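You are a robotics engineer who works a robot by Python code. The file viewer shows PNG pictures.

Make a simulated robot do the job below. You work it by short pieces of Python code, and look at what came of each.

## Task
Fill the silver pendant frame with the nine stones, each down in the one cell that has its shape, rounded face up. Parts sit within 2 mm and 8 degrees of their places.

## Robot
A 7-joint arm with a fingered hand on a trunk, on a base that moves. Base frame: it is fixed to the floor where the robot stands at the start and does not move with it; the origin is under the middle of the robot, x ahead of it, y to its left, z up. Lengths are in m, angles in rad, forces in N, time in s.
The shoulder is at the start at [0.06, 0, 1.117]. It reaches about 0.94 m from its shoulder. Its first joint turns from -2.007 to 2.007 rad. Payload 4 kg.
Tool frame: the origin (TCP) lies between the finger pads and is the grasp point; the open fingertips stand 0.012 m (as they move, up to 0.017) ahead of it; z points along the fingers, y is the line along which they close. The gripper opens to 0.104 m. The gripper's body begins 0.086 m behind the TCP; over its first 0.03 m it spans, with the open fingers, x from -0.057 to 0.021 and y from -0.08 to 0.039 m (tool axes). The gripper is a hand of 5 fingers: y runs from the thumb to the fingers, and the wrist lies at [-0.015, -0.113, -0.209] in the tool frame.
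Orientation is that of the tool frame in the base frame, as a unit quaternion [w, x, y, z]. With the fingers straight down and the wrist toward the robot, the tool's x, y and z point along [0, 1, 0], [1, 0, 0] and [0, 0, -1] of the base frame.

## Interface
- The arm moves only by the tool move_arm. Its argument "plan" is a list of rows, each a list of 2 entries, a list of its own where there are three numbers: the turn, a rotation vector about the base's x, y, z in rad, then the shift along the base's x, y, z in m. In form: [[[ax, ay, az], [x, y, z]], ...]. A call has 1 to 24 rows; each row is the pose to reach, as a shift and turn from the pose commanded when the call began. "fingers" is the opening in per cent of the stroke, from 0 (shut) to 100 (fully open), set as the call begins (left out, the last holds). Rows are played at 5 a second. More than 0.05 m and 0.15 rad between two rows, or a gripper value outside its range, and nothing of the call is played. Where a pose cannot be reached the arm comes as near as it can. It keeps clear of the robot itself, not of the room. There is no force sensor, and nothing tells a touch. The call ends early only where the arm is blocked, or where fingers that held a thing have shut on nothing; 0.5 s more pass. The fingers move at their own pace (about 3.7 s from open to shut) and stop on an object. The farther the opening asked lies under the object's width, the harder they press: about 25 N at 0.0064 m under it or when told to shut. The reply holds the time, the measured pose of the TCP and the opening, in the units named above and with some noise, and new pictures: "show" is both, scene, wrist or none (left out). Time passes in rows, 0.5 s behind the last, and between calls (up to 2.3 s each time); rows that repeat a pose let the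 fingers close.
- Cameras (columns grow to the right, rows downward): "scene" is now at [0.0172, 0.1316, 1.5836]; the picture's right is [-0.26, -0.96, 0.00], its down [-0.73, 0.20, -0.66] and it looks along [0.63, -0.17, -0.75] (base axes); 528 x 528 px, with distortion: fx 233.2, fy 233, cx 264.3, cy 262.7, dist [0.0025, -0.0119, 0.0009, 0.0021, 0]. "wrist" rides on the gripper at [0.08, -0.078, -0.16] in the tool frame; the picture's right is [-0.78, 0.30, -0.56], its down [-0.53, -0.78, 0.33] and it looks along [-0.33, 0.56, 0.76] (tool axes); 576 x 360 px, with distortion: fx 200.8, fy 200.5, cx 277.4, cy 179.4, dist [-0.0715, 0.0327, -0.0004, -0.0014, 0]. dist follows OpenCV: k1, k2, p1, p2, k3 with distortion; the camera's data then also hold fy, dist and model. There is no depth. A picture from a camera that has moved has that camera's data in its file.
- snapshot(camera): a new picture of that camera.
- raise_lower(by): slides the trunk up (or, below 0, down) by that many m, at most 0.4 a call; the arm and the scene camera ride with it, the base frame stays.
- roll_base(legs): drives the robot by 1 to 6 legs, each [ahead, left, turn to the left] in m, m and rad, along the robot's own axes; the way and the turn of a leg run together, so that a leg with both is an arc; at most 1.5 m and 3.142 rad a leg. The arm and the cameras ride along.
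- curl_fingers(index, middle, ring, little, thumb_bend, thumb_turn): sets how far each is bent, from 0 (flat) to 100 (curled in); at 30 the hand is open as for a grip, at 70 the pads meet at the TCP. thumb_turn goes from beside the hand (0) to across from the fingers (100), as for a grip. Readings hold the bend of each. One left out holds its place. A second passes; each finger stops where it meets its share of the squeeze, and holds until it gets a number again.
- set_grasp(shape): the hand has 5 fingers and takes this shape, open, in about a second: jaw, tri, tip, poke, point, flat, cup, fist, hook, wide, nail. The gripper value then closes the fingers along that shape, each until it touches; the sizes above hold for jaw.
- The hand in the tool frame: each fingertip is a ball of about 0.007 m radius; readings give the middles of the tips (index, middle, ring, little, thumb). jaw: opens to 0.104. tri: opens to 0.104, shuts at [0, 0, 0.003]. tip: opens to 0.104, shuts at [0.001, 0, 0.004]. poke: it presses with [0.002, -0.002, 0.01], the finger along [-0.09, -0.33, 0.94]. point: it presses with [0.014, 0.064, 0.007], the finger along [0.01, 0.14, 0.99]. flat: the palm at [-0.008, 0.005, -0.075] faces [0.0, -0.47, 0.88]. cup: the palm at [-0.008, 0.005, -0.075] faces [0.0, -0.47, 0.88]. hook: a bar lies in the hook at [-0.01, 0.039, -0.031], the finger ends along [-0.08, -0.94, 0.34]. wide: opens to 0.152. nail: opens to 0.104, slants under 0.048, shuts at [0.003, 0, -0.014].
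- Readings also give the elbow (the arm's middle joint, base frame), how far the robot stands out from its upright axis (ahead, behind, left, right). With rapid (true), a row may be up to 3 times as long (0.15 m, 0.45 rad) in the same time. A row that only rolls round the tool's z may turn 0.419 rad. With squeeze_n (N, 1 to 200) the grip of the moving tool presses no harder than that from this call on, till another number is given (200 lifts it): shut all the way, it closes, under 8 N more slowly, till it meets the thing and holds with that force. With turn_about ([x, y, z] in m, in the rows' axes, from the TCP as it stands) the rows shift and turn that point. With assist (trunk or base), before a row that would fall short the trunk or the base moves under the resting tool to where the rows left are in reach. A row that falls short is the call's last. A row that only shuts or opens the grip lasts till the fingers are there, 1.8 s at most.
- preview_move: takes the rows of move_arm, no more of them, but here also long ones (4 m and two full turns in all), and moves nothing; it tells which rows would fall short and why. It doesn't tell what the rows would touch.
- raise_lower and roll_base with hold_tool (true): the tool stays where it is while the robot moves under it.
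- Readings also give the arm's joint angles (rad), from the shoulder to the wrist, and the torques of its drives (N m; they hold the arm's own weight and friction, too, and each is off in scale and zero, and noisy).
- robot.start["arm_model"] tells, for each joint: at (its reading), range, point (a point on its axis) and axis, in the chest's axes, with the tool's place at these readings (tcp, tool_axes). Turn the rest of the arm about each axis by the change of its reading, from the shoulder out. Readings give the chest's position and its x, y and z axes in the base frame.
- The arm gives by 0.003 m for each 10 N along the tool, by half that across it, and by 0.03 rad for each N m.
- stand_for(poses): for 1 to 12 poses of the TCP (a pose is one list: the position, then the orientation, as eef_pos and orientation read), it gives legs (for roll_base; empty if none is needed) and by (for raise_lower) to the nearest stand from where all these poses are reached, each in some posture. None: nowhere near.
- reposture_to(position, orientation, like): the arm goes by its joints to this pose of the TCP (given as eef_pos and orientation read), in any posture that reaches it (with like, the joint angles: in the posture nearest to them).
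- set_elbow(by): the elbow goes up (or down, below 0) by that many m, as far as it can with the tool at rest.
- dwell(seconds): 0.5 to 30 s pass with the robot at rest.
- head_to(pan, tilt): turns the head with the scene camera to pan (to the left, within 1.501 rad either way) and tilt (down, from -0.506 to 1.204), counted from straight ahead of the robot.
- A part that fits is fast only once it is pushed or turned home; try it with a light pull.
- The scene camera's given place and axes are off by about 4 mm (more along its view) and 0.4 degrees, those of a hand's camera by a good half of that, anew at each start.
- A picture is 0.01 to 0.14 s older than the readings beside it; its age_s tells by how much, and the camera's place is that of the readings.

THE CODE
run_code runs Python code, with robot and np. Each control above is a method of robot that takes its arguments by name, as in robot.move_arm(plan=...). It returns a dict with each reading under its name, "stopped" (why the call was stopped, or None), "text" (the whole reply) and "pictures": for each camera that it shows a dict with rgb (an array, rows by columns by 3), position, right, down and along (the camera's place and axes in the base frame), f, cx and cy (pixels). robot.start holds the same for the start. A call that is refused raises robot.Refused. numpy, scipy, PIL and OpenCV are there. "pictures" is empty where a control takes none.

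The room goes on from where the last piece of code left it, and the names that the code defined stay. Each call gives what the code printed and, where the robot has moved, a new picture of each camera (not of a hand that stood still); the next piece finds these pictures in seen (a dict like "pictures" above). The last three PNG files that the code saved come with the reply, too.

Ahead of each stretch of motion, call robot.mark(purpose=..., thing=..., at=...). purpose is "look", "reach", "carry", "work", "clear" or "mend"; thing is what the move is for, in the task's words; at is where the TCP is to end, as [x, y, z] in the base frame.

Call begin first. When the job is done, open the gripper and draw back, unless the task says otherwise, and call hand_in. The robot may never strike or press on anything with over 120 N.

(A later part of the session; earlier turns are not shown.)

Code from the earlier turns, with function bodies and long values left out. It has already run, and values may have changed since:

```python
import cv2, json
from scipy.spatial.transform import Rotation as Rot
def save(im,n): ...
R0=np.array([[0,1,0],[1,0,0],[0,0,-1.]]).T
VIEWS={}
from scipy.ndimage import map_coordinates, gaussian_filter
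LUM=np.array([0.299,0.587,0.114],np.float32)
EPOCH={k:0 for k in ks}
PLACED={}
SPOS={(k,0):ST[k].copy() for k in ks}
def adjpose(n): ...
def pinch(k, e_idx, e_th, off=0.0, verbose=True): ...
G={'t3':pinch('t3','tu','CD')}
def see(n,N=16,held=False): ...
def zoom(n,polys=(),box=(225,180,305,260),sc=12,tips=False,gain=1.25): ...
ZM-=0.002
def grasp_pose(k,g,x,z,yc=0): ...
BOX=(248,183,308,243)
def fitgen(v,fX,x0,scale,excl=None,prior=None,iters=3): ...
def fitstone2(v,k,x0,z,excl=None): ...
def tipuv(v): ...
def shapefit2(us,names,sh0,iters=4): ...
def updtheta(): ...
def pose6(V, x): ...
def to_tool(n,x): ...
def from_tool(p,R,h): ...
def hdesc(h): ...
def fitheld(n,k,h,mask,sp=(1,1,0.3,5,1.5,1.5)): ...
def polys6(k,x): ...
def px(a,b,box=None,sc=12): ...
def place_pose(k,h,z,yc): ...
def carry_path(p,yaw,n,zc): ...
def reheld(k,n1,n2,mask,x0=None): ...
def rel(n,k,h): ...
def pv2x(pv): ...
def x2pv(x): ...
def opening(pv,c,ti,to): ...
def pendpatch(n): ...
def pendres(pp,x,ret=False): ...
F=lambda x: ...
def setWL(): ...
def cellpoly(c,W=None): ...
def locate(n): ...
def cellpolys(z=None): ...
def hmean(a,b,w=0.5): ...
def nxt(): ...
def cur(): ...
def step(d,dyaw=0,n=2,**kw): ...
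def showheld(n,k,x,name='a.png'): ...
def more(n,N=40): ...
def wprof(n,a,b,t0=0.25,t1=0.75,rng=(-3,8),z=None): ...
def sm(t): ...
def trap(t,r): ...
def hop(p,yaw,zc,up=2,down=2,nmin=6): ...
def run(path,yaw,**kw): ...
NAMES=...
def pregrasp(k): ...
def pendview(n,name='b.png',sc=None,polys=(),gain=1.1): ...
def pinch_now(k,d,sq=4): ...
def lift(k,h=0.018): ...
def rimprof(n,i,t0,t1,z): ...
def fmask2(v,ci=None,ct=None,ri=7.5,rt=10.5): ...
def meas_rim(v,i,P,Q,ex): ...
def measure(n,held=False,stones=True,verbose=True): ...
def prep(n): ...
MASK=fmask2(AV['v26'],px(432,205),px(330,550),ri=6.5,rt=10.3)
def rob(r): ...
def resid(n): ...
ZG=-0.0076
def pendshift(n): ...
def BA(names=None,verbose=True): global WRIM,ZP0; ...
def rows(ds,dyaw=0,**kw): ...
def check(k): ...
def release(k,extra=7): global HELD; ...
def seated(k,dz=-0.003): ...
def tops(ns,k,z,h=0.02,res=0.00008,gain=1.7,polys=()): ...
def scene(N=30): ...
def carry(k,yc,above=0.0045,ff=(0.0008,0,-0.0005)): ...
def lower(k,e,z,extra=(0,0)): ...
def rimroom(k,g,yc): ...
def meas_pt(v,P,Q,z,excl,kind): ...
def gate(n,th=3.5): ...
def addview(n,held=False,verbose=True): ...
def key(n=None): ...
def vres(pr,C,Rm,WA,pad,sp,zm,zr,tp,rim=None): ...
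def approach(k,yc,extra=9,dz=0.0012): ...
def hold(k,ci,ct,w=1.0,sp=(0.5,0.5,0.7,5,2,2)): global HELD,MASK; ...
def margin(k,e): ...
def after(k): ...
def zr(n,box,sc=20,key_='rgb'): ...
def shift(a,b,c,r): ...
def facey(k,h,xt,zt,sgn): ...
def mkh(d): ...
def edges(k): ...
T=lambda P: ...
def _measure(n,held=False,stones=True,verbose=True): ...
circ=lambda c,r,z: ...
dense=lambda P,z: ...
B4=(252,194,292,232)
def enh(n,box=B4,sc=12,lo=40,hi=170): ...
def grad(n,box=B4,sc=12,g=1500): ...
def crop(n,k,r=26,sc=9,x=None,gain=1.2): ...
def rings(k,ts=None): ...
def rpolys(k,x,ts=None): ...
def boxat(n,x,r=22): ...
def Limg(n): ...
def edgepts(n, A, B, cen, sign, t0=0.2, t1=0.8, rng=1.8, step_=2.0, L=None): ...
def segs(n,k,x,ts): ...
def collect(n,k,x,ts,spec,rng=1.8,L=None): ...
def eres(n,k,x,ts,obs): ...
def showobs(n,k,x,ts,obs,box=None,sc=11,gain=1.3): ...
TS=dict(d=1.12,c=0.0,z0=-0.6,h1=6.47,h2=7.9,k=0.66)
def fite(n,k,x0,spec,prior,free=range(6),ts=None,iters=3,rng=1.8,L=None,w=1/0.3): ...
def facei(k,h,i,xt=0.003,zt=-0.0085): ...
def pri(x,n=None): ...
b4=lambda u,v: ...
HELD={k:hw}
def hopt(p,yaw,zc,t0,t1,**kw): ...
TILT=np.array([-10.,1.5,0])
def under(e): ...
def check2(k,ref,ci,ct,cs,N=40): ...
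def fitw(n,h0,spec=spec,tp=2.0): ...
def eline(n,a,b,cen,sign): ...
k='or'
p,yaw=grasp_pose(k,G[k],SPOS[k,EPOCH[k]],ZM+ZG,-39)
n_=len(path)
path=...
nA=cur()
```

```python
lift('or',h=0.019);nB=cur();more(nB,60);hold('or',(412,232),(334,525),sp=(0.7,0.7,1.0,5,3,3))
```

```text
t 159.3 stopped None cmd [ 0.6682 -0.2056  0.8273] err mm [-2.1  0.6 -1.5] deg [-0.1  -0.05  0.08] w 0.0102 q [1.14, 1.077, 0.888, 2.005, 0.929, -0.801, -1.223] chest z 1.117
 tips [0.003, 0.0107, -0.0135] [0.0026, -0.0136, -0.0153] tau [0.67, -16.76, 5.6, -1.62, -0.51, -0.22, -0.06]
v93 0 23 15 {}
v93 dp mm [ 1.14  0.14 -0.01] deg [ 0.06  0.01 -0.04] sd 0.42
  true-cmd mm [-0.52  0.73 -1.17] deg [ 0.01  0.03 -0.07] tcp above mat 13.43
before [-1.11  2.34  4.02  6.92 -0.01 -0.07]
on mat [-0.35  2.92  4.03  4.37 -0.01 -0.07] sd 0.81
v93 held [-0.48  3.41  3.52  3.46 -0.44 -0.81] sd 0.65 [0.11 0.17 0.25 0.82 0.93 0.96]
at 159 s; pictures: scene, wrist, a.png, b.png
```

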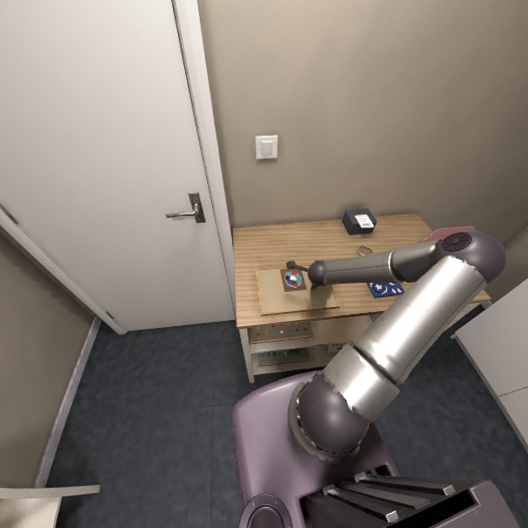

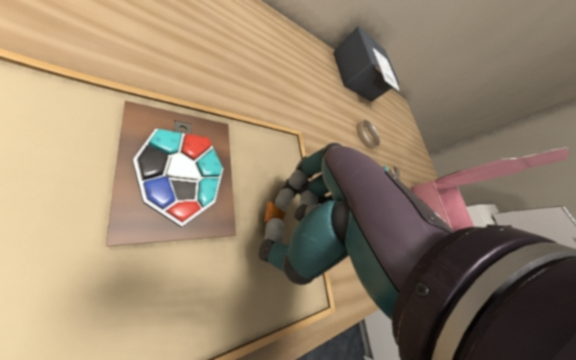

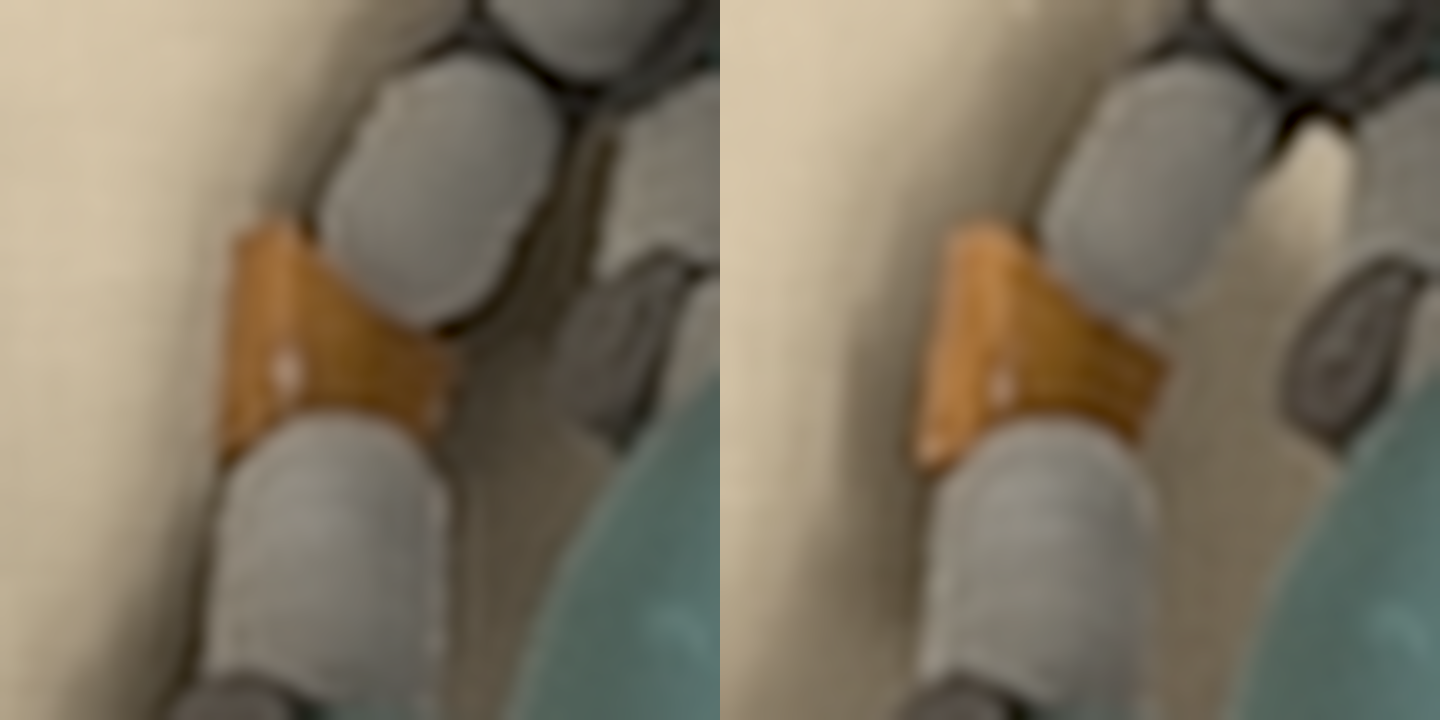

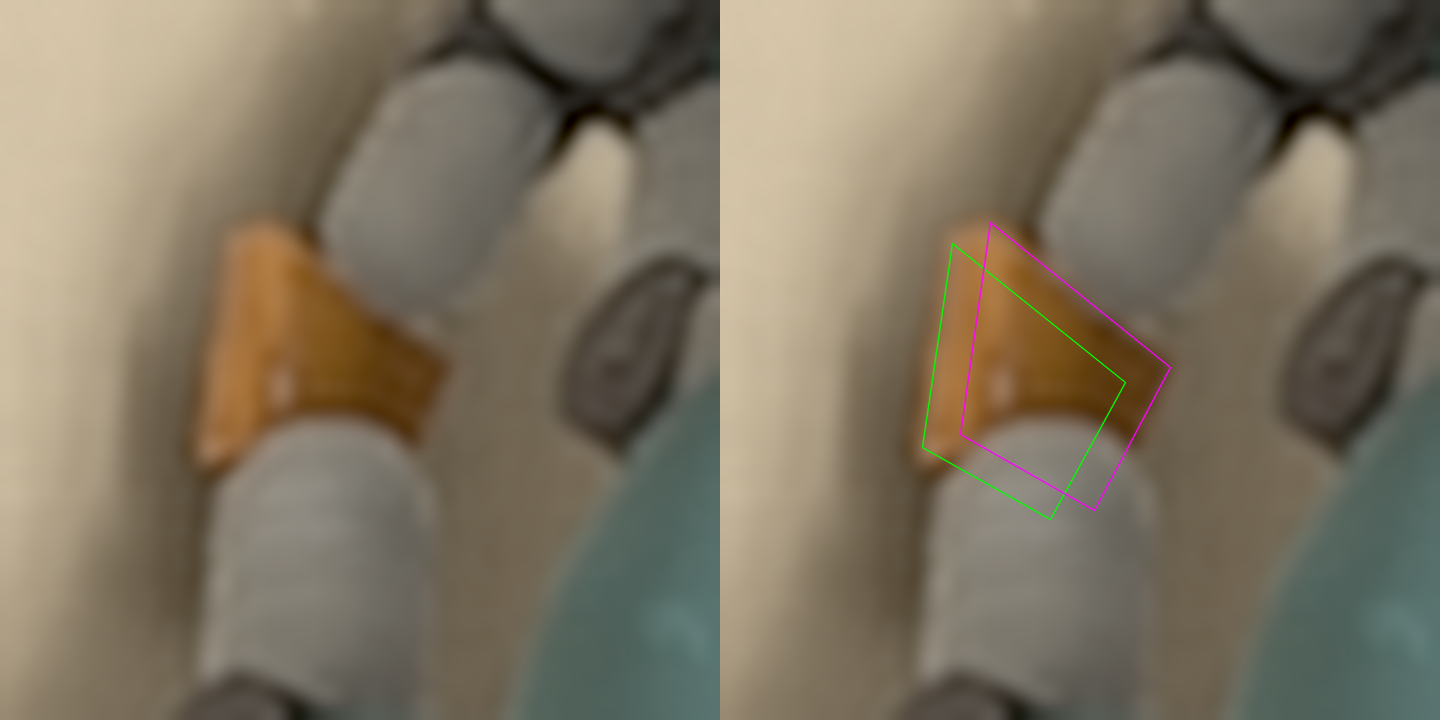

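```python
print(edges('or'))
def Bimg(n):v=VIEWS[n];return -(0.5*v['D']+0.5*v['rgb']).astype(float)[...,2]
def Cimg(n):v=VIEWS[n]['rgb'].astype(float);return v[...,0]-1.32*v[...,2]
def gshow(L,box=B4,sc=12):
    x0,y0,x1,y1=box;L=cv2.resize(L[y0:y1,x0:x1].astype(np.float32),None,fx=sc,fy=sc,interpolation=cv2.INTER_CUBIC);L=(L-L.min())/np.ptp(L);return np.repeat(L[...,None]*255,3,2)
xo=np.r_[SPOS['or',0][:2],ZM,SPOS['or',0][2],0,0];k='or'
x91,ob91=fite('v91',k,xo,[(1,0,1,0.15,0.85),(1,1,1),(0,3,1,0.15,0.85),(0,2,1,0.3,0.9)],lambda x:[],free=[0,1,3],L=Cimg('v91'));print(x91)
so=[(1,0,1,0.12,0.88),(1,1,1,0.12,0.45),(0,3,1,0.15,0.85)]
x92,ob92=fite('v92',k,x91,so,lambda x:[],free=[0,1,3],L=Cimg('v92'));print(x92)
H0=to_tool('v92',x92);yi0,yt0=facei(k,H0,0),facei(k,H0,2);print(yi0,yt0)
print('joint',shift('v92','v93',px(530,60),7),'thumb',shift('v92','v93',px(250,680),5),shift('v92','v93',px(334,480),8))
def prio(n,h0,tp=3,dy=-0.0002):
    x0=from_tool(*adjpose(n),h0)
    def f(x):
        hh=to_tool(n,x);return np.r_[(facei(k,hh,0)+facei(k,hh,2)-yi0-yt0-2*dy)*500/0.2,(x-x0)[4:]/tp]
    return f
x93,ob93=fite('v93',k,from_tool(*adjpose('v93'),HELD[k]),so,prio('v93',H0),L=Cimg('v93'))
save(np.vstack([np.hstack([showobs(n,k,x,TS,ob,B4,12,1.6) for n,x,ob in(('v91',x91,ob91),('v92',x92,ob92),('v93',x93,ob93))]),np.hstack([gshow(Cimg(n)) for n in('v91','v92','v93')])]),'a.png')
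```

```text
[('wt', 'white', np.float64(18.8), -11), ('tu', 't3', np.float64(13.8), -103), ('uv', 'r1', np.float64(12.4), 177), ('vw', 'blue', np.float64(16.6), 100)]
v91 [ 0.1   1.27  3.9   4.86 -0.08 -0.05] se [0.23 0.19 2.2 ] {(0, 2): -1.04, (0, 3): -0.34, (1, 0): -0.26, (1, 1): -0.78}
[  0.6685  -0.2019   0.8127 -33.9503   0.       0.    ]
v92 [-1.02  2.14  4.02  5.75 -0.01 -0.07] se [0.2  0.13 1.58] {(0, 3): -0.11, (1, 0): -0.07, (1, 1): -1.26}
[  0.6687  -0.2019   0.8127 -33.036    0.       0.    ]
0.0058469047798170495 -0.009121891234549092
joint (array([0.  , 0.12]), np.float64(0.1)) thumb (array([-1.14,  0.05]), np.float64(0.31)) (array([-0.28,  0.42]), np.float64(0.11))
v93 [-0.67  2.04  2.13  9.16  8.98 -8.97] se [0.17 0.62 0.93 2.52 2.73 4.94] {(0, 3): -0.07, (1, 0): 0.0, (1, 1): -0.3}
at 159 s; pictures: a.png
```

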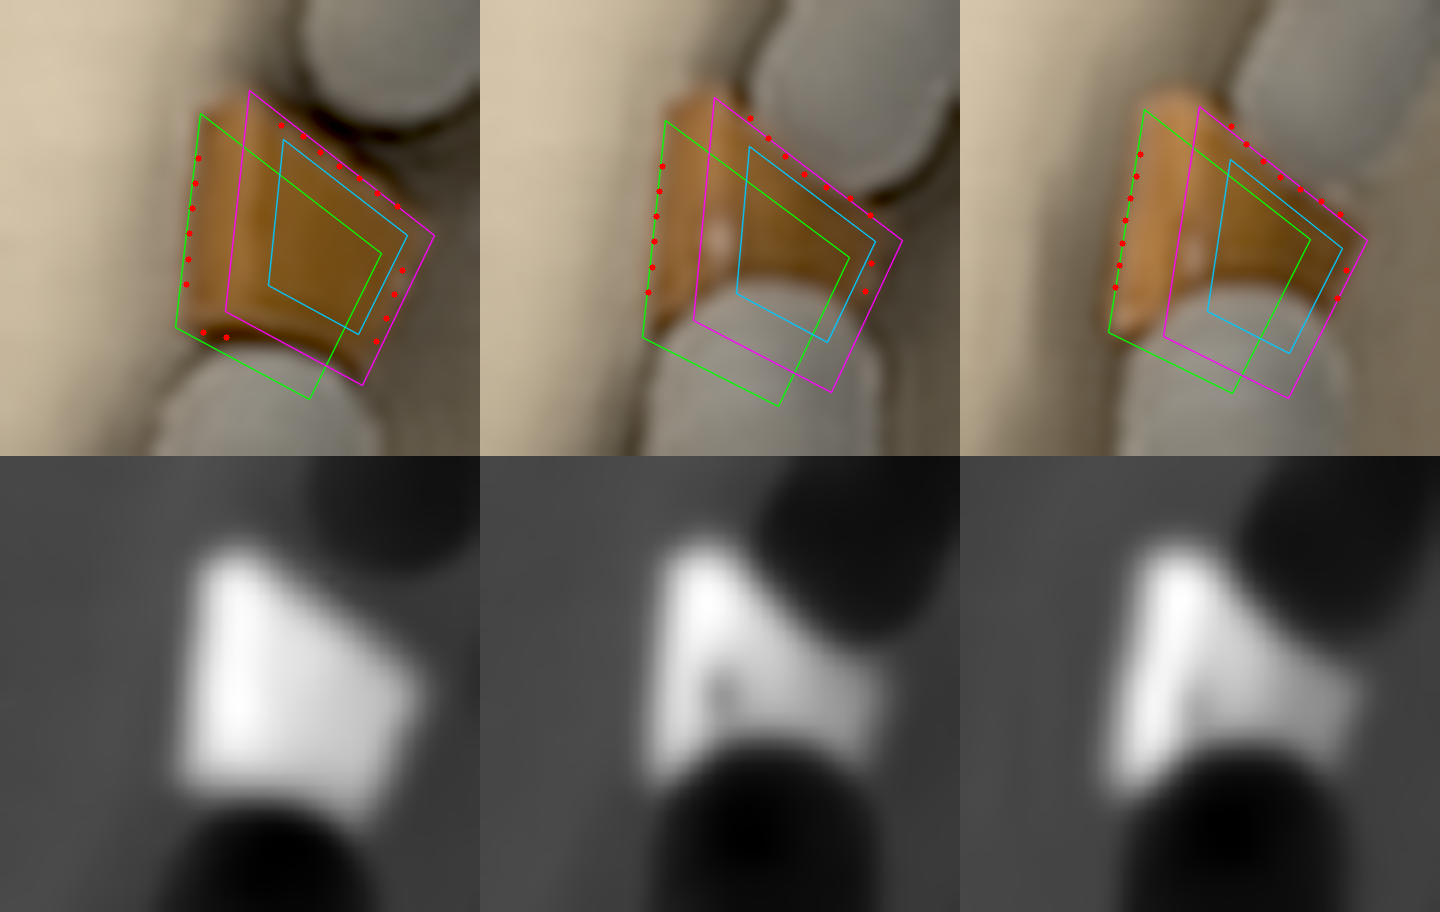

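```python
save(np.vstack([np.hstack([enh(n,lo=25,hi=150) for n in('v91','v92','v93')]),np.hstack([grad(n,g=700) for n in('v91','v92','v93')])]),'a.png')
Hm=mkh([-0.35,2.92,4.03,4.37,0,0])
for d0 in([-0.48,3.41,3.52,3.46,0,0],[-0.1,2.7,2.2,8,8,-8]):
    h_=mkh(d0)
    for i in range(2):h_,x_=fitheld('v93',k,h_,MASK,sp=(0.3,3,3,15,15,15))
```

```text
v93 held [-0.93  3.94  4.08  2.72 -3.49 -3.48] sd 0.65 [0.09 0.49 0.67 1.69 2.6  3.72]
v93 held [-1.19  4.22  4.54  2.59 -4.6  -4.33] sd 0.64 [0.09 0.49 0.68 1.7  2.72 3.82]
v93 held [-0.66  3.43  3.3   5.49  1.64 -8.28] sd 0.69 [0.08 0.47 0.66 1.61 2.31 3.45]
v93 held [-1.02  3.88  4.05  4.47 -1.3  -8.08] sd 0.65 [0.08 0.48 0.66 1.65 2.61 3.72]
at 159 s; pictures: a.png
```

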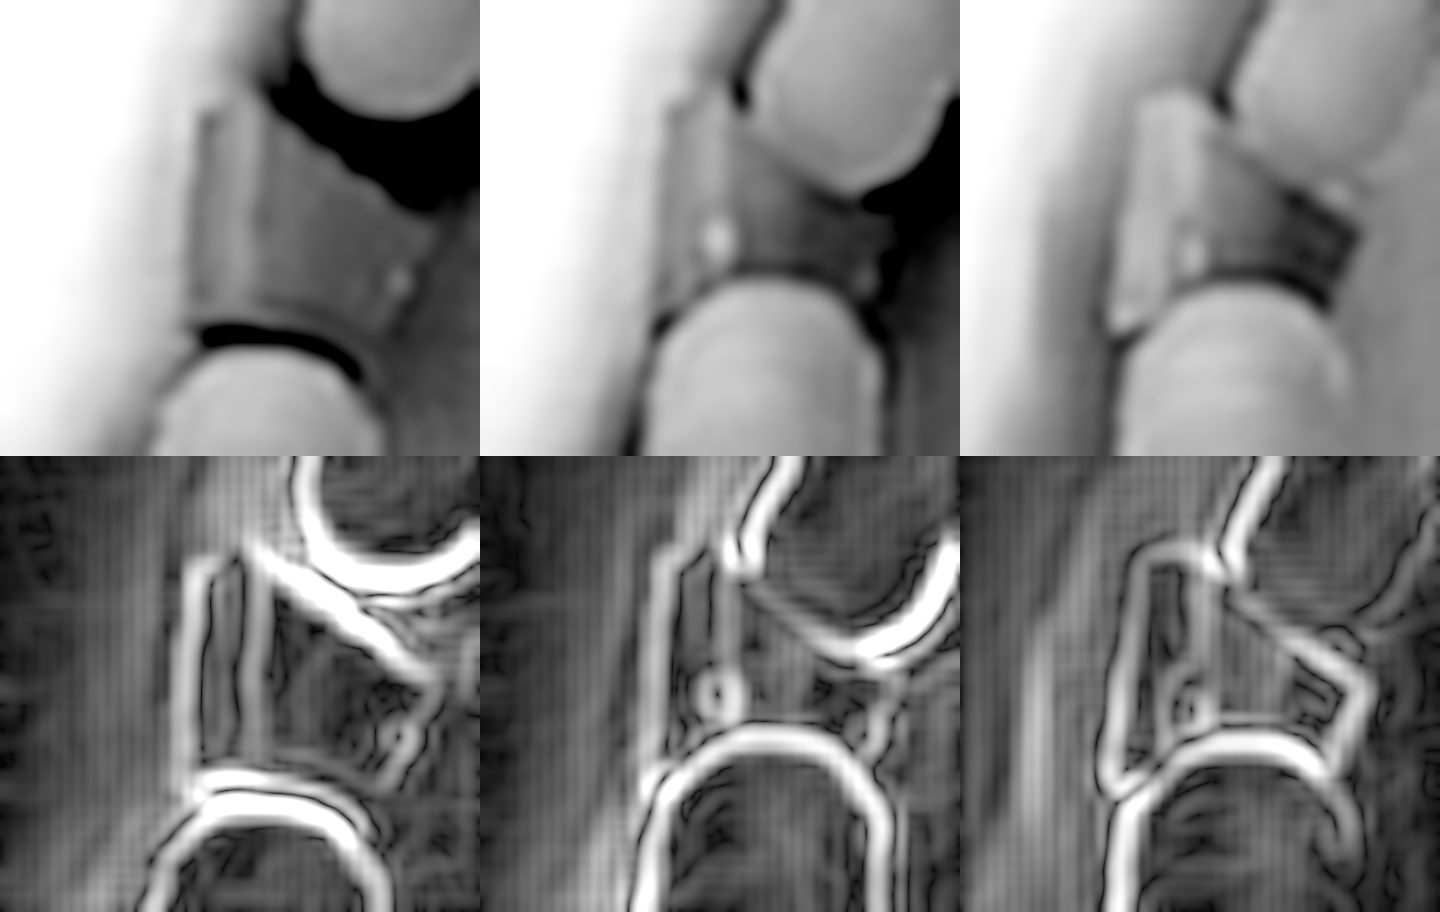

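```python
HELD={k:mkh([-0.5,3.0,3.3,5.0,1.5,-2])}
e=carry('or',-6,above=0.0062,ff=(0.0003,-0.0002,0));more(cur(),70);x,e=rel(cur(),k,HELD[k])
save(np.hstack([zoom(cur(),box=BOX,gain=1.5),zoom(cur(),rpolys(k,x)[:2]+cellpolys(),box=BOX,gain=1.5)]),'a.png')
save(np.hstack([enh(cur(),lo=20,hi=150),grad(cur(),g=600),gshow(Cimg(cur()))]),'b.png')
```

```text
t 161.4 stopped None cmd [ 0.7061 -0.1362  0.8206] err mm [-2.   2.9 -1.5] deg [0.   0.   0.22] w 0.0102 q [1.056, 1.08, 0.843, 1.943, 0.862, -0.429, -1.606] chest z 1.1171
 tips [0.003, 0.0107, -0.0135] [0.0026, -0.0136, -0.0153] tau [-0.18, -17.2, 5.24, -2.42, -0.27, 0.11, -0.02]
v94 0 12 15 {}
v94 dp mm [ 0.17 -0.79  0.52] deg [ 0.02  0.   -0.03] sd 0.27
  true-cmd mm [-1.44  1.72 -0.63] deg [0.05 0.13 0.11] tcp above mat 7.23
stone - cell [-1.13  1.51  5.57  0.1   1.37 -1.99]
stone - cell [-1.13  1.51  5.57  0.1   1.37 -1.99]
at 161 s; pictures: scene, wrist, a.png, b.png
```

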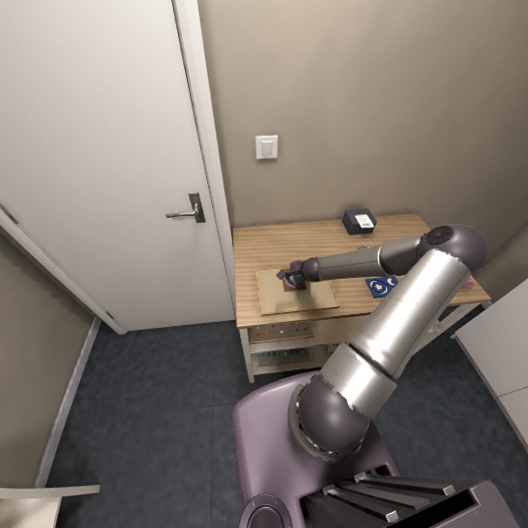

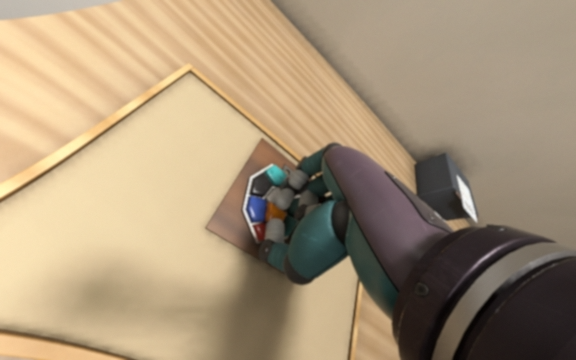

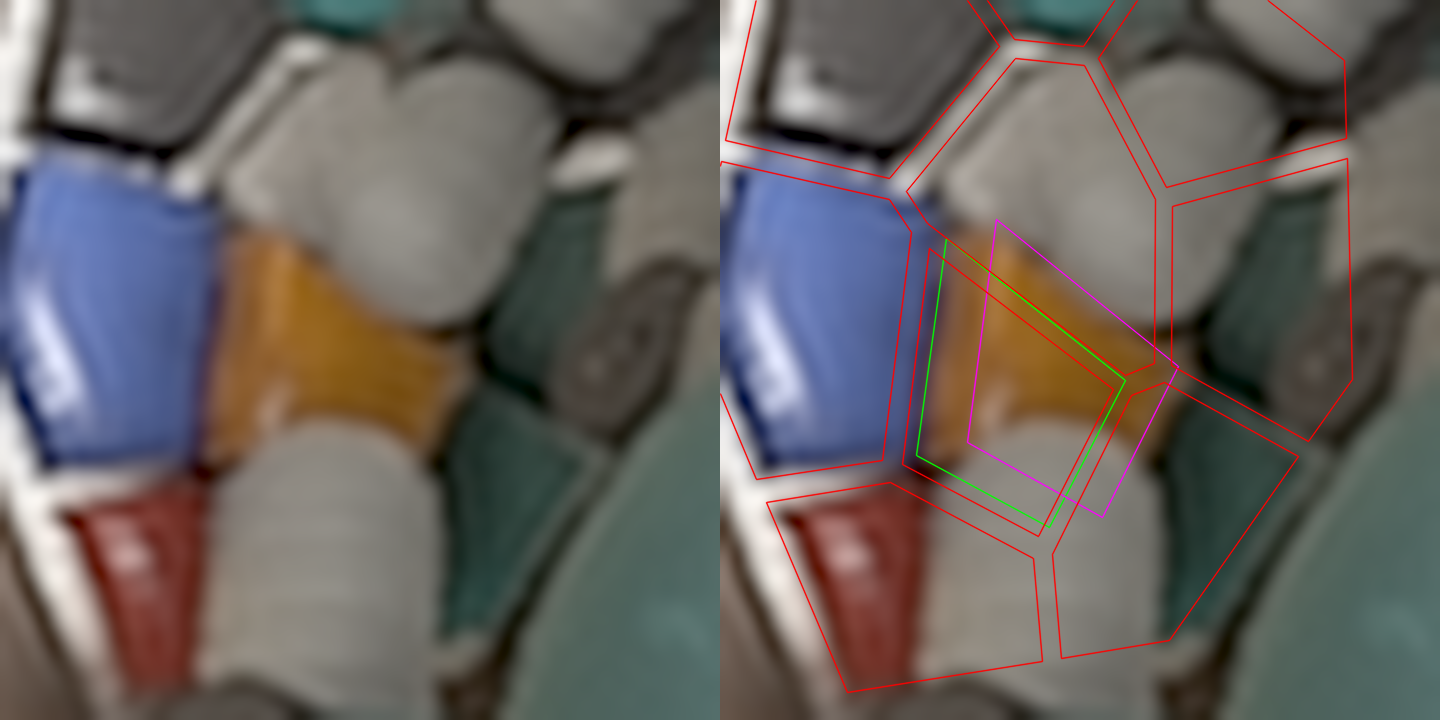

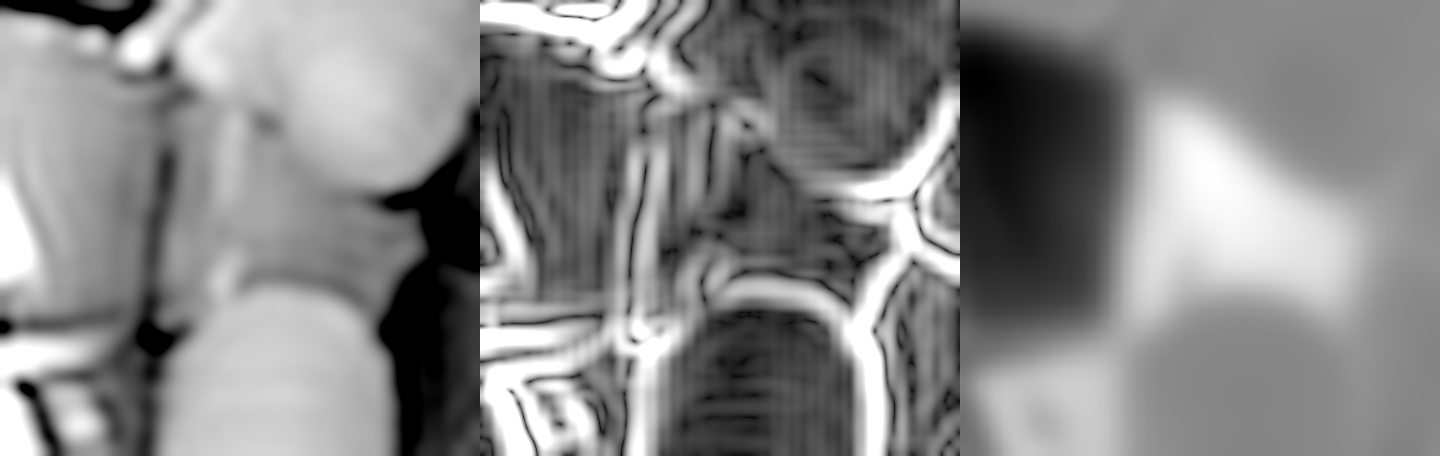

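```python
vs=['v78','v82','v17','v47','v29','v60']
xo=np.r_[SPOS['or',0][:2],ZM,SPOS['or',0][2],0,0]
save(np.vstack([np.hstack([zoom(n,rpolys(k,xo)[:2],box=boxat(n,xo),sc=11,gain=1.3) for n in r_]) for r_ in(vs[:3],vs[3:])]),'a.png')
save(np.hstack([zoom(n,rpolys(k,xo)[:2],box=B4,sc=16,gain=1.6) for n in ('v91','v92')]),'b.png')
```

```text
at 161 s; pictures: a.png, b.png
```

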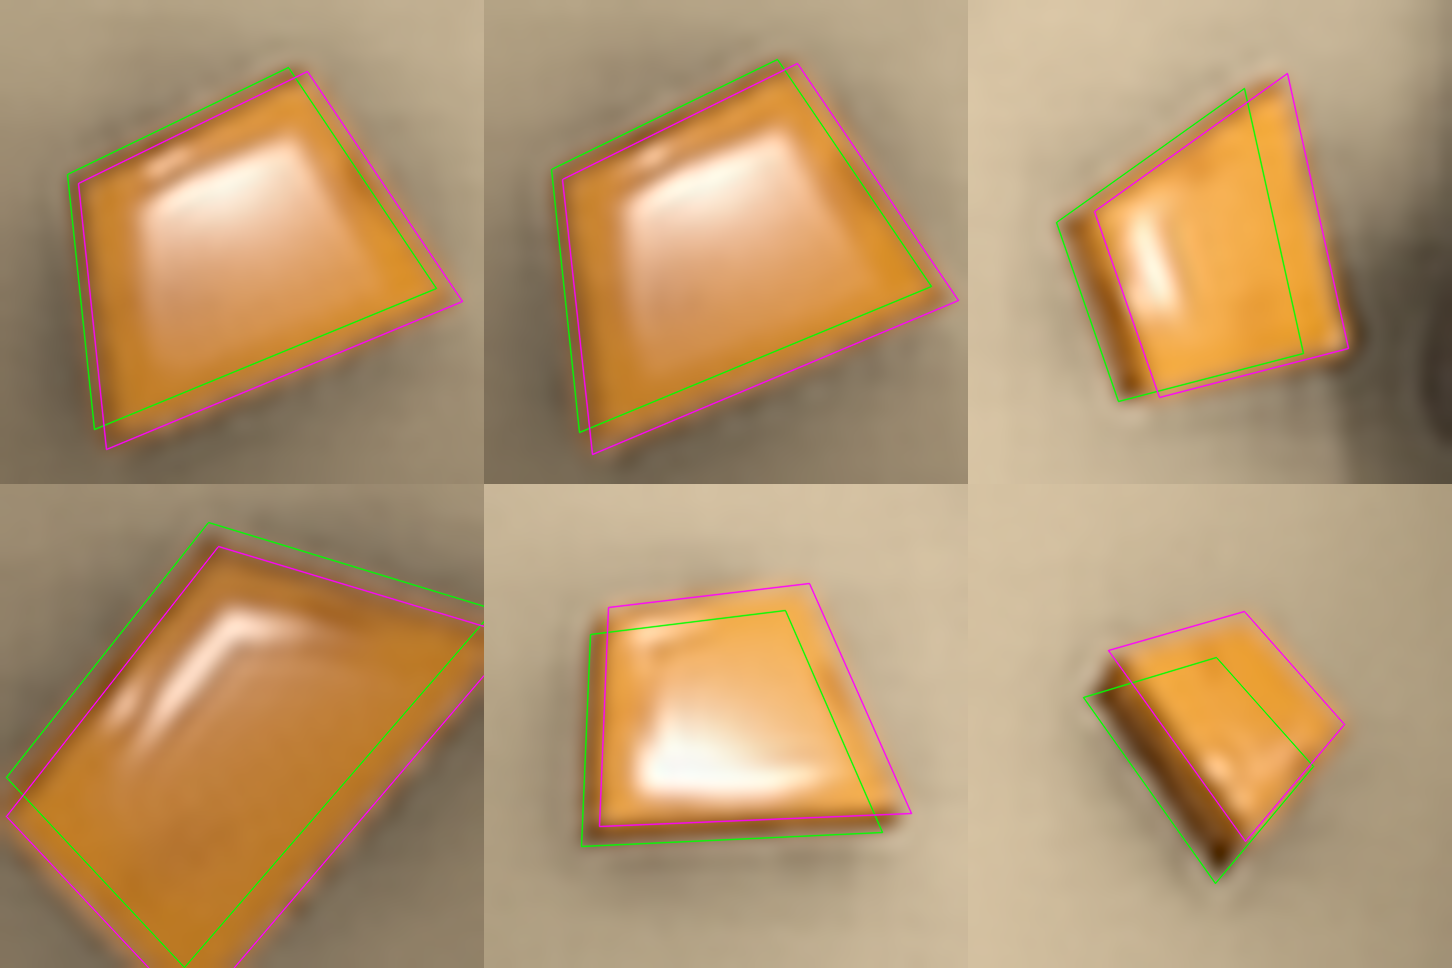

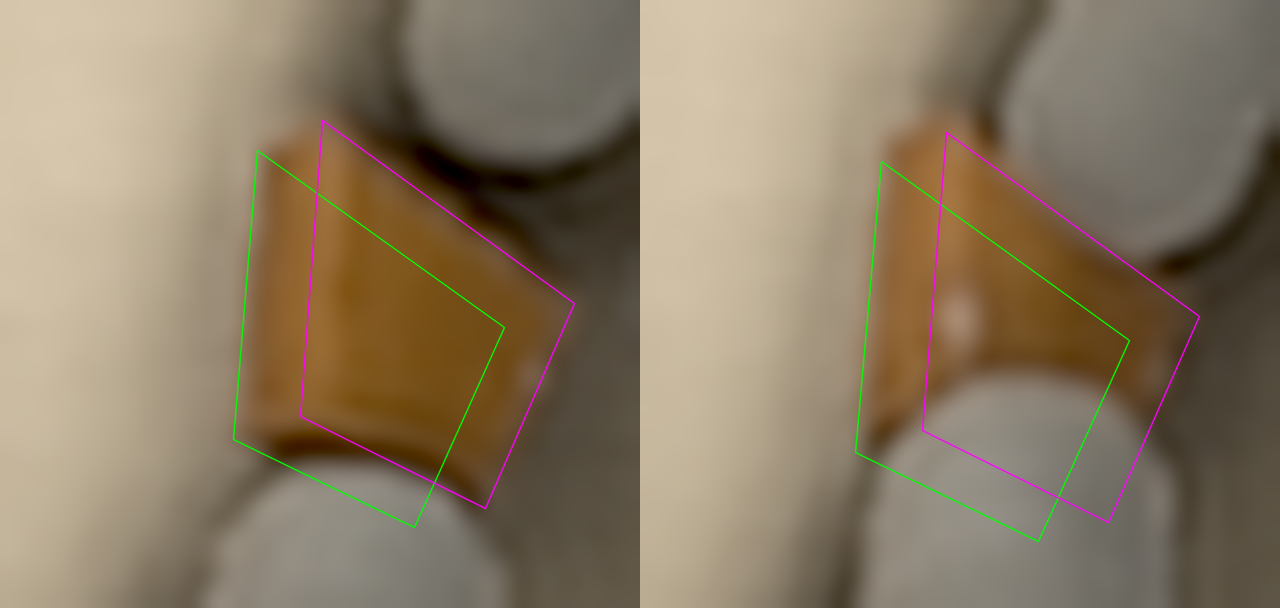

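```python
def prof(n,x,items,L):
    U=segs(n,k,x,TS);out=[]
    for (r0,i0,r1,i1,t,sg) in items:
        A,B=U[r0,i0],U[r1,i1];pt=edgepts(n,A,B,U[1].mean(0),sg,t-0.01,t+0.01,rng=2.5,L=L);out.append(pt[0] if pt else np.full(2,np.nan))
    return np.array(out)
def pres_(n,x,items,pts):
    U=segs(n,k,x,TS);r=[]
    for (r0,i0,r1,i1,t,sg),p_ in zip(items,pts):
        A,B=U[r0,i0],U[r1,i1];e=(B-A)/np.linalg.norm(B-A);m=np.array([-e[1],e[0]]);m*=np.sign(((A+B)/2-U[1].mean(0))@m);r.append((p_-A)@m)
    return np.array(r)
def Simg(n):v=VIEWS[n]['rgb'].astype(float);c=v[...,0]-1.32*v[...,2];return 100*c/(gaussian_filter(v@LUM,1.3)+10)
IT=[(0,3,0,0,t,1) for t in(0.2,0.4,0.6,0.8)]+[(0,0,1,0,0.3,1),(0,0,1,0,0.7,1)]+[(1,0,1,1,t,1) for t in(0.12,0.3,0.5,0.7,0.85)]+[(1,1,1,2,t,1) for t in(0.15,0.35)]+[(0,2,0,3,0.88,1)]
h92=mkh([-0.35,2.6,4.03,6.2,0,0]);PP={}
for nm,F in(('C',Cimg),('S',Simg),('L',Limg)):
    for n,x in(('v91',xo),('v92',from_tool(*adjpose('v92'),h92)),('v93',from_tool(*adjpose('v93'),HELD[k])),('v94',from_tool(*adjpose('v94'),HELD[k]))):
        PP[nm,n]=prof(n,x,IT,F(n));print(nm,n,pres_(n,x,IT,PP[nm,n]).round(2))
save(np.hstack([gshow(Simg(n),sc=9) for n in('v91','v92','v93','v94')]),'a.png')
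```

```text
C v91 [-0.65 -0.55 -0.6  -0.75 -0.4  -0.35 -0.25 -0.2  -0.4  -0.3  -0.3  -0.5  -0.75 -0.7 ]
C v92 [-0.35 -0.35 -0.35 -0.45 -0.05 -0.    0.   -0.45 -1.05 -0.65 -0.5  -0.9  -0.85 -1.45]
C v93 [-0.2  -0.25 -0.45 -0.65 -0.4  -0.4  -0.3  -0.45 -1.   -0.55 -0.3  -0.5  -0.3  -0.55]
C v94 [ 0.1   0.2   0.15  0.2  -0.5  -0.8  -0.8  -0.8  -0.95 -0.3   0.1  -0.    0.6  -1.9 ]
S v91 [-0.95 -0.8  -0.8  -1.   -0.7  -0.5   0.85  1.95  1.4   1.6   0.4  -0.45 -0.75 -0.65]
S v92 [-0.7  -0.7  -0.6  -0.75 -0.3  -0.05  0.6  -0.55 -1.2  -1.   -0.15 -0.5  -0.65 -1.5 ]
S v93 [ 0.6   0.4  -0.05 -0.3  -0.15 -0.1   0.55 -0.45 -1.15 -0.9  -0.75 -0.9  -0.7   0.1 ]
S v94 [ 0.15  0.35  0.2   0.3  -0.4  -0.95 -0.8  -0.8  -1.1  -0.45  0.7   2.    2.15 -1.45]
L v91 [  nan -2.25   nan   nan -2.45 -2.    0.1   0.35  0.45  0.4  -0.    0.4   0.2  -1.65]
L v92 [-2.35   nan   nan   nan -2.   -1.45 -0.15   nan   nan   nan  0.   -0.5   0.05 -2.4 ]
L v93 [-0.1   0.   -0.25 -0.4   0.15 -0.15 -0.25   nan   nan   nan  1.8    nan   nan -0.35]
L v94 [-0.7  -0.55 -0.8  -0.7  -0.45   nan -1.3  -1.3    nan   nan  0.05  1.2   0.85 -0.15]
at 161 s; pictures: a.png
```

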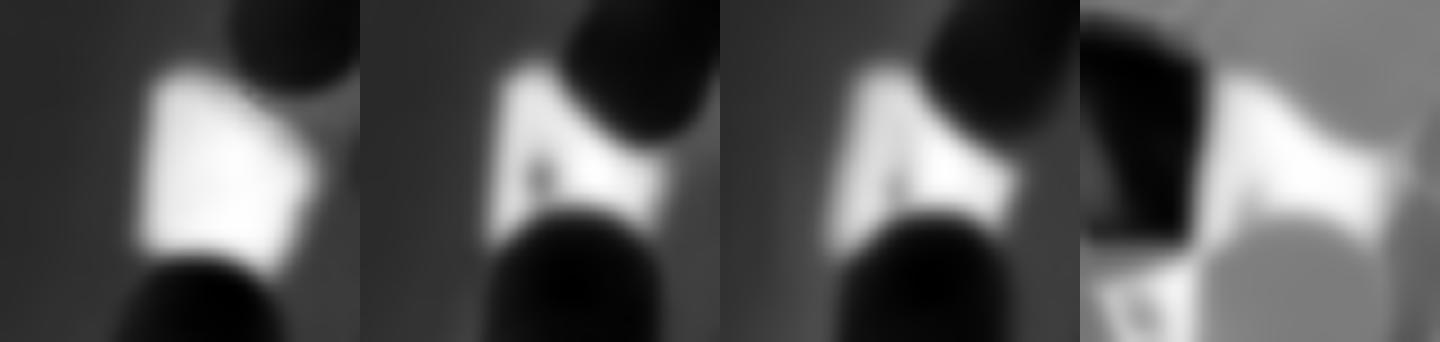

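```python
print('thumb',shift('v93','v94',px(260,690),5),shift('v93','v94',px(334,480),8),'joint',shift('v93','v94',px(530,60),7))
d=np.array([0.3,-0.25,-0.8]);rows([d*[1,1,0.0],d*[1,1,0.3],d*[1,1,0.7],d]);e=check2(k,'v94',(440,140),(260,690),(280,380),N=90)
n=cur();x=from_tool(*adjpose(n),HELD[k])
for nm,F in(('C',Cimg),('L',Limg)):PP[nm,n]=prof(n,x,IT,F(n));print(nm,n,pres_(n,x,IT,PP[nm,n]).round(2))
save(np.hstack([enh(cur(),lo=20,hi=150),grad(cur(),g=600),gshow(Cimg(cur()))]),'b.png')
```

```text
thumb (array([0.1 , 0.25]), np.float64(0.27)) (array([0.25, 0.35]), np.float64(0.26)) joint (array([0.25, 0.42]), np.float64(0.26))
t 162.3 stopped None cmd [ 0.7064 -0.1364  0.8198] err mm [-0.6  1.4  0. ] deg [0.   0.   0.22] w 0.0106 q [1.054, 1.08, 0.84, 1.939, 0.862, -0.428, -1.606] chest z 1.1171
 tips [0.003, 0.0107, -0.0135] [0.0024, -0.0152, -0.0145] tau [-0.09, -16.32, 5.16, -2.31, -0.28, 0.12, -0.04]
v95 0 12 15 {}
v95 dp mm [-0.74 -0.15 -0.31] deg [-0.02  0.04 -0.03] sd 0.30
  true-cmd mm [-1.15  1.17 -0.36] deg [0.04 0.13 0.1 ] tcp above mat 6.71
stone - cell [-0.54  0.71  5.05  0.09  1.37 -1.99]
under [-0.37  0.83] margin 0.90
v95 idx (array([-0.09,  0.09]), np.float64(0.09)) joint (array([-0.  ,  0.01]), np.float64(0.02)) thumb (array([0.33, 0.14]), np.float64(0.03)) stone (array([-0.03,  0.12]), np.float64(0.13))
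C v95 [ 0.45  0.5   0.5   0.3  -0.6  -1.05 -1.   -0.95 -1.   -0.3   0.15  0.4   0.75 -1.3 ]
L v95 [-0.55 -0.5  -0.6    nan   nan   nan -1.65 -1.55   nan   nan  0.    0.95  0.8   0.2 ]
at 162 s; pictures: scene, wrist, a.png, b.png
```

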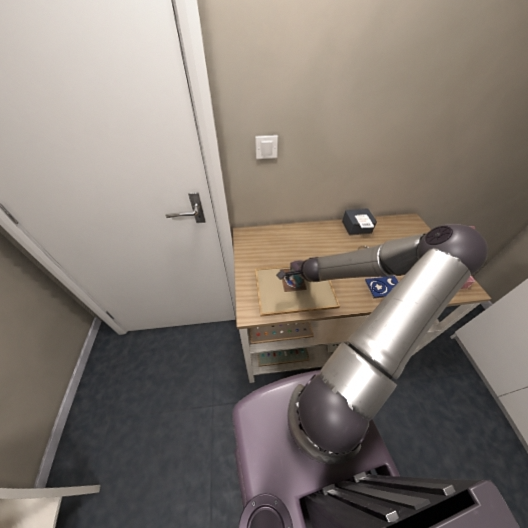

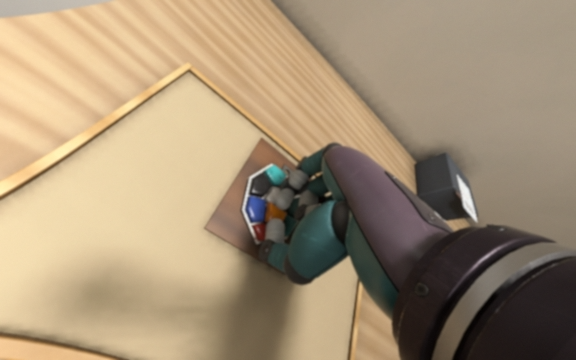

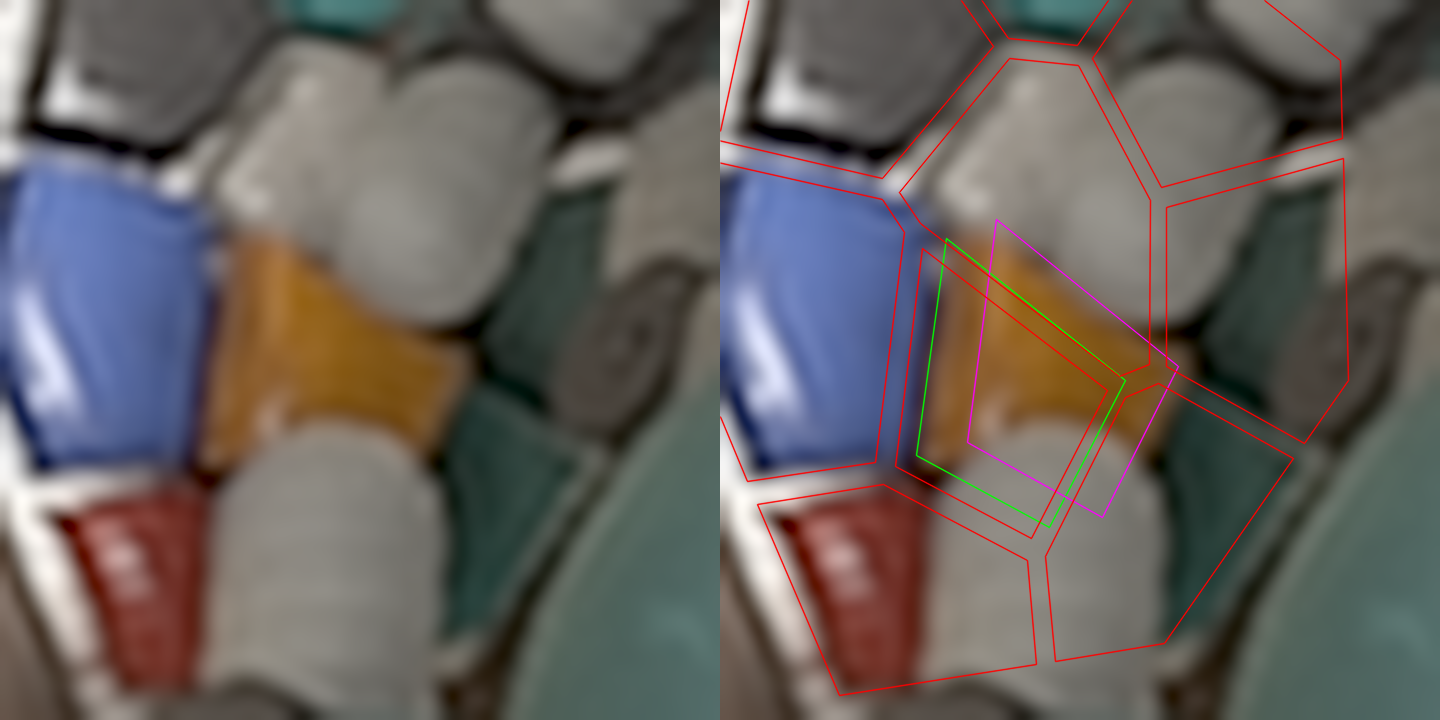

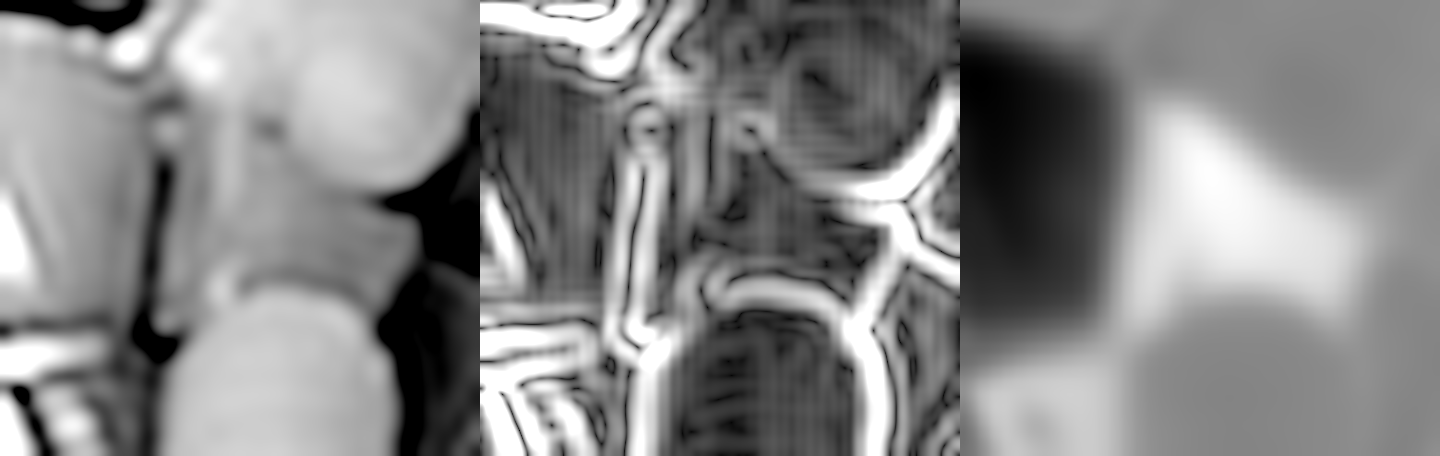

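```python
HELD={k:mkh([-0.6,2.6,3.3,6.0,0.5,-3])}
d=np.array([0.3,-0.25,-0.7]);rows([d*[1,1,0.0],d*[1,1,0.5],d],-0.5);e=check2(k,'v95',(440,140),(260,690),(280,380),N=90)
n=cur();x=from_tool(*adjpose(n),HELD[k])
for nm,F in(('C',Cimg),('L',Limg)):
  for n_ in('v95',n):
    x=from_tool(*adjpose(n_),HELD[k]);print(nm,n_,pres_(n_,x,IT,prof(n_,x,IT,F(n_))).round(2))
```

```text
t 163.1 stopped None cmd [ 0.7067 -0.1367  0.8191] err mm [-0.4  1.1 -1.2] deg [-0.25 -0.23  0.07] w 0.0106 q [1.061, 1.093, 0.85, 1.943, 0.84, -0.447, -1.59] chest z 1.1171
 tips [0.003, 0.0107, -0.0135] [0.0024, -0.0152, -0.0145] tau [0.74, -16.34, 5.95, -1.58, -0.5, -0.07, 0.03]
v96 0 12 15 {}
v96 dp mm [-0.38 -0.55  0.32] deg [ 0.05 -0.   -0.02] sd 0.28
  true-cmd mm [-0.69  0.93 -0.8 ] deg [-0.12 -0.19  0.03] tcp above mat 5.57
stone - cell [ 0.07 -0.14  3.89  0.54  0.09 -3.23]
under [ 0.35 -0.13] margin 0.45
v96 idx (array([-0.07, -0.  ]), np.float64(0.05)) joint (array([-0.03,  0.04]), np.float64(0.04)) thumb (array([0.05, 0.03]), np.float64(0.02)) stone (array([ 0.01, -0.01]), np.float64(0.06))
C v95 [ 0.85  0.85  0.85  0.65 -0.2  -0.6  -0.75 -0.8  -0.9  -0.25 -0.   -0.    0.3  -1.35]
C v96 [ 0.75  0.75  0.85  0.7  -0.25 -0.7  -0.75 -0.8  -0.9  -0.55 -0.45 -0.2   0.25 -1.5 ]
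L v95 [-0.15 -0.15 -0.3    nan   nan   nan -1.5  -1.45   nan -1.3   0.05  0.55  0.4  -0.15]
L v96 [-0.45 -0.3  -0.35   nan   nan -2.25 -1.4  -1.35   nan   nan  2.4   1.05  0.4   0.  ]
at 163 s; pictures: scene, wrist, a.png
```

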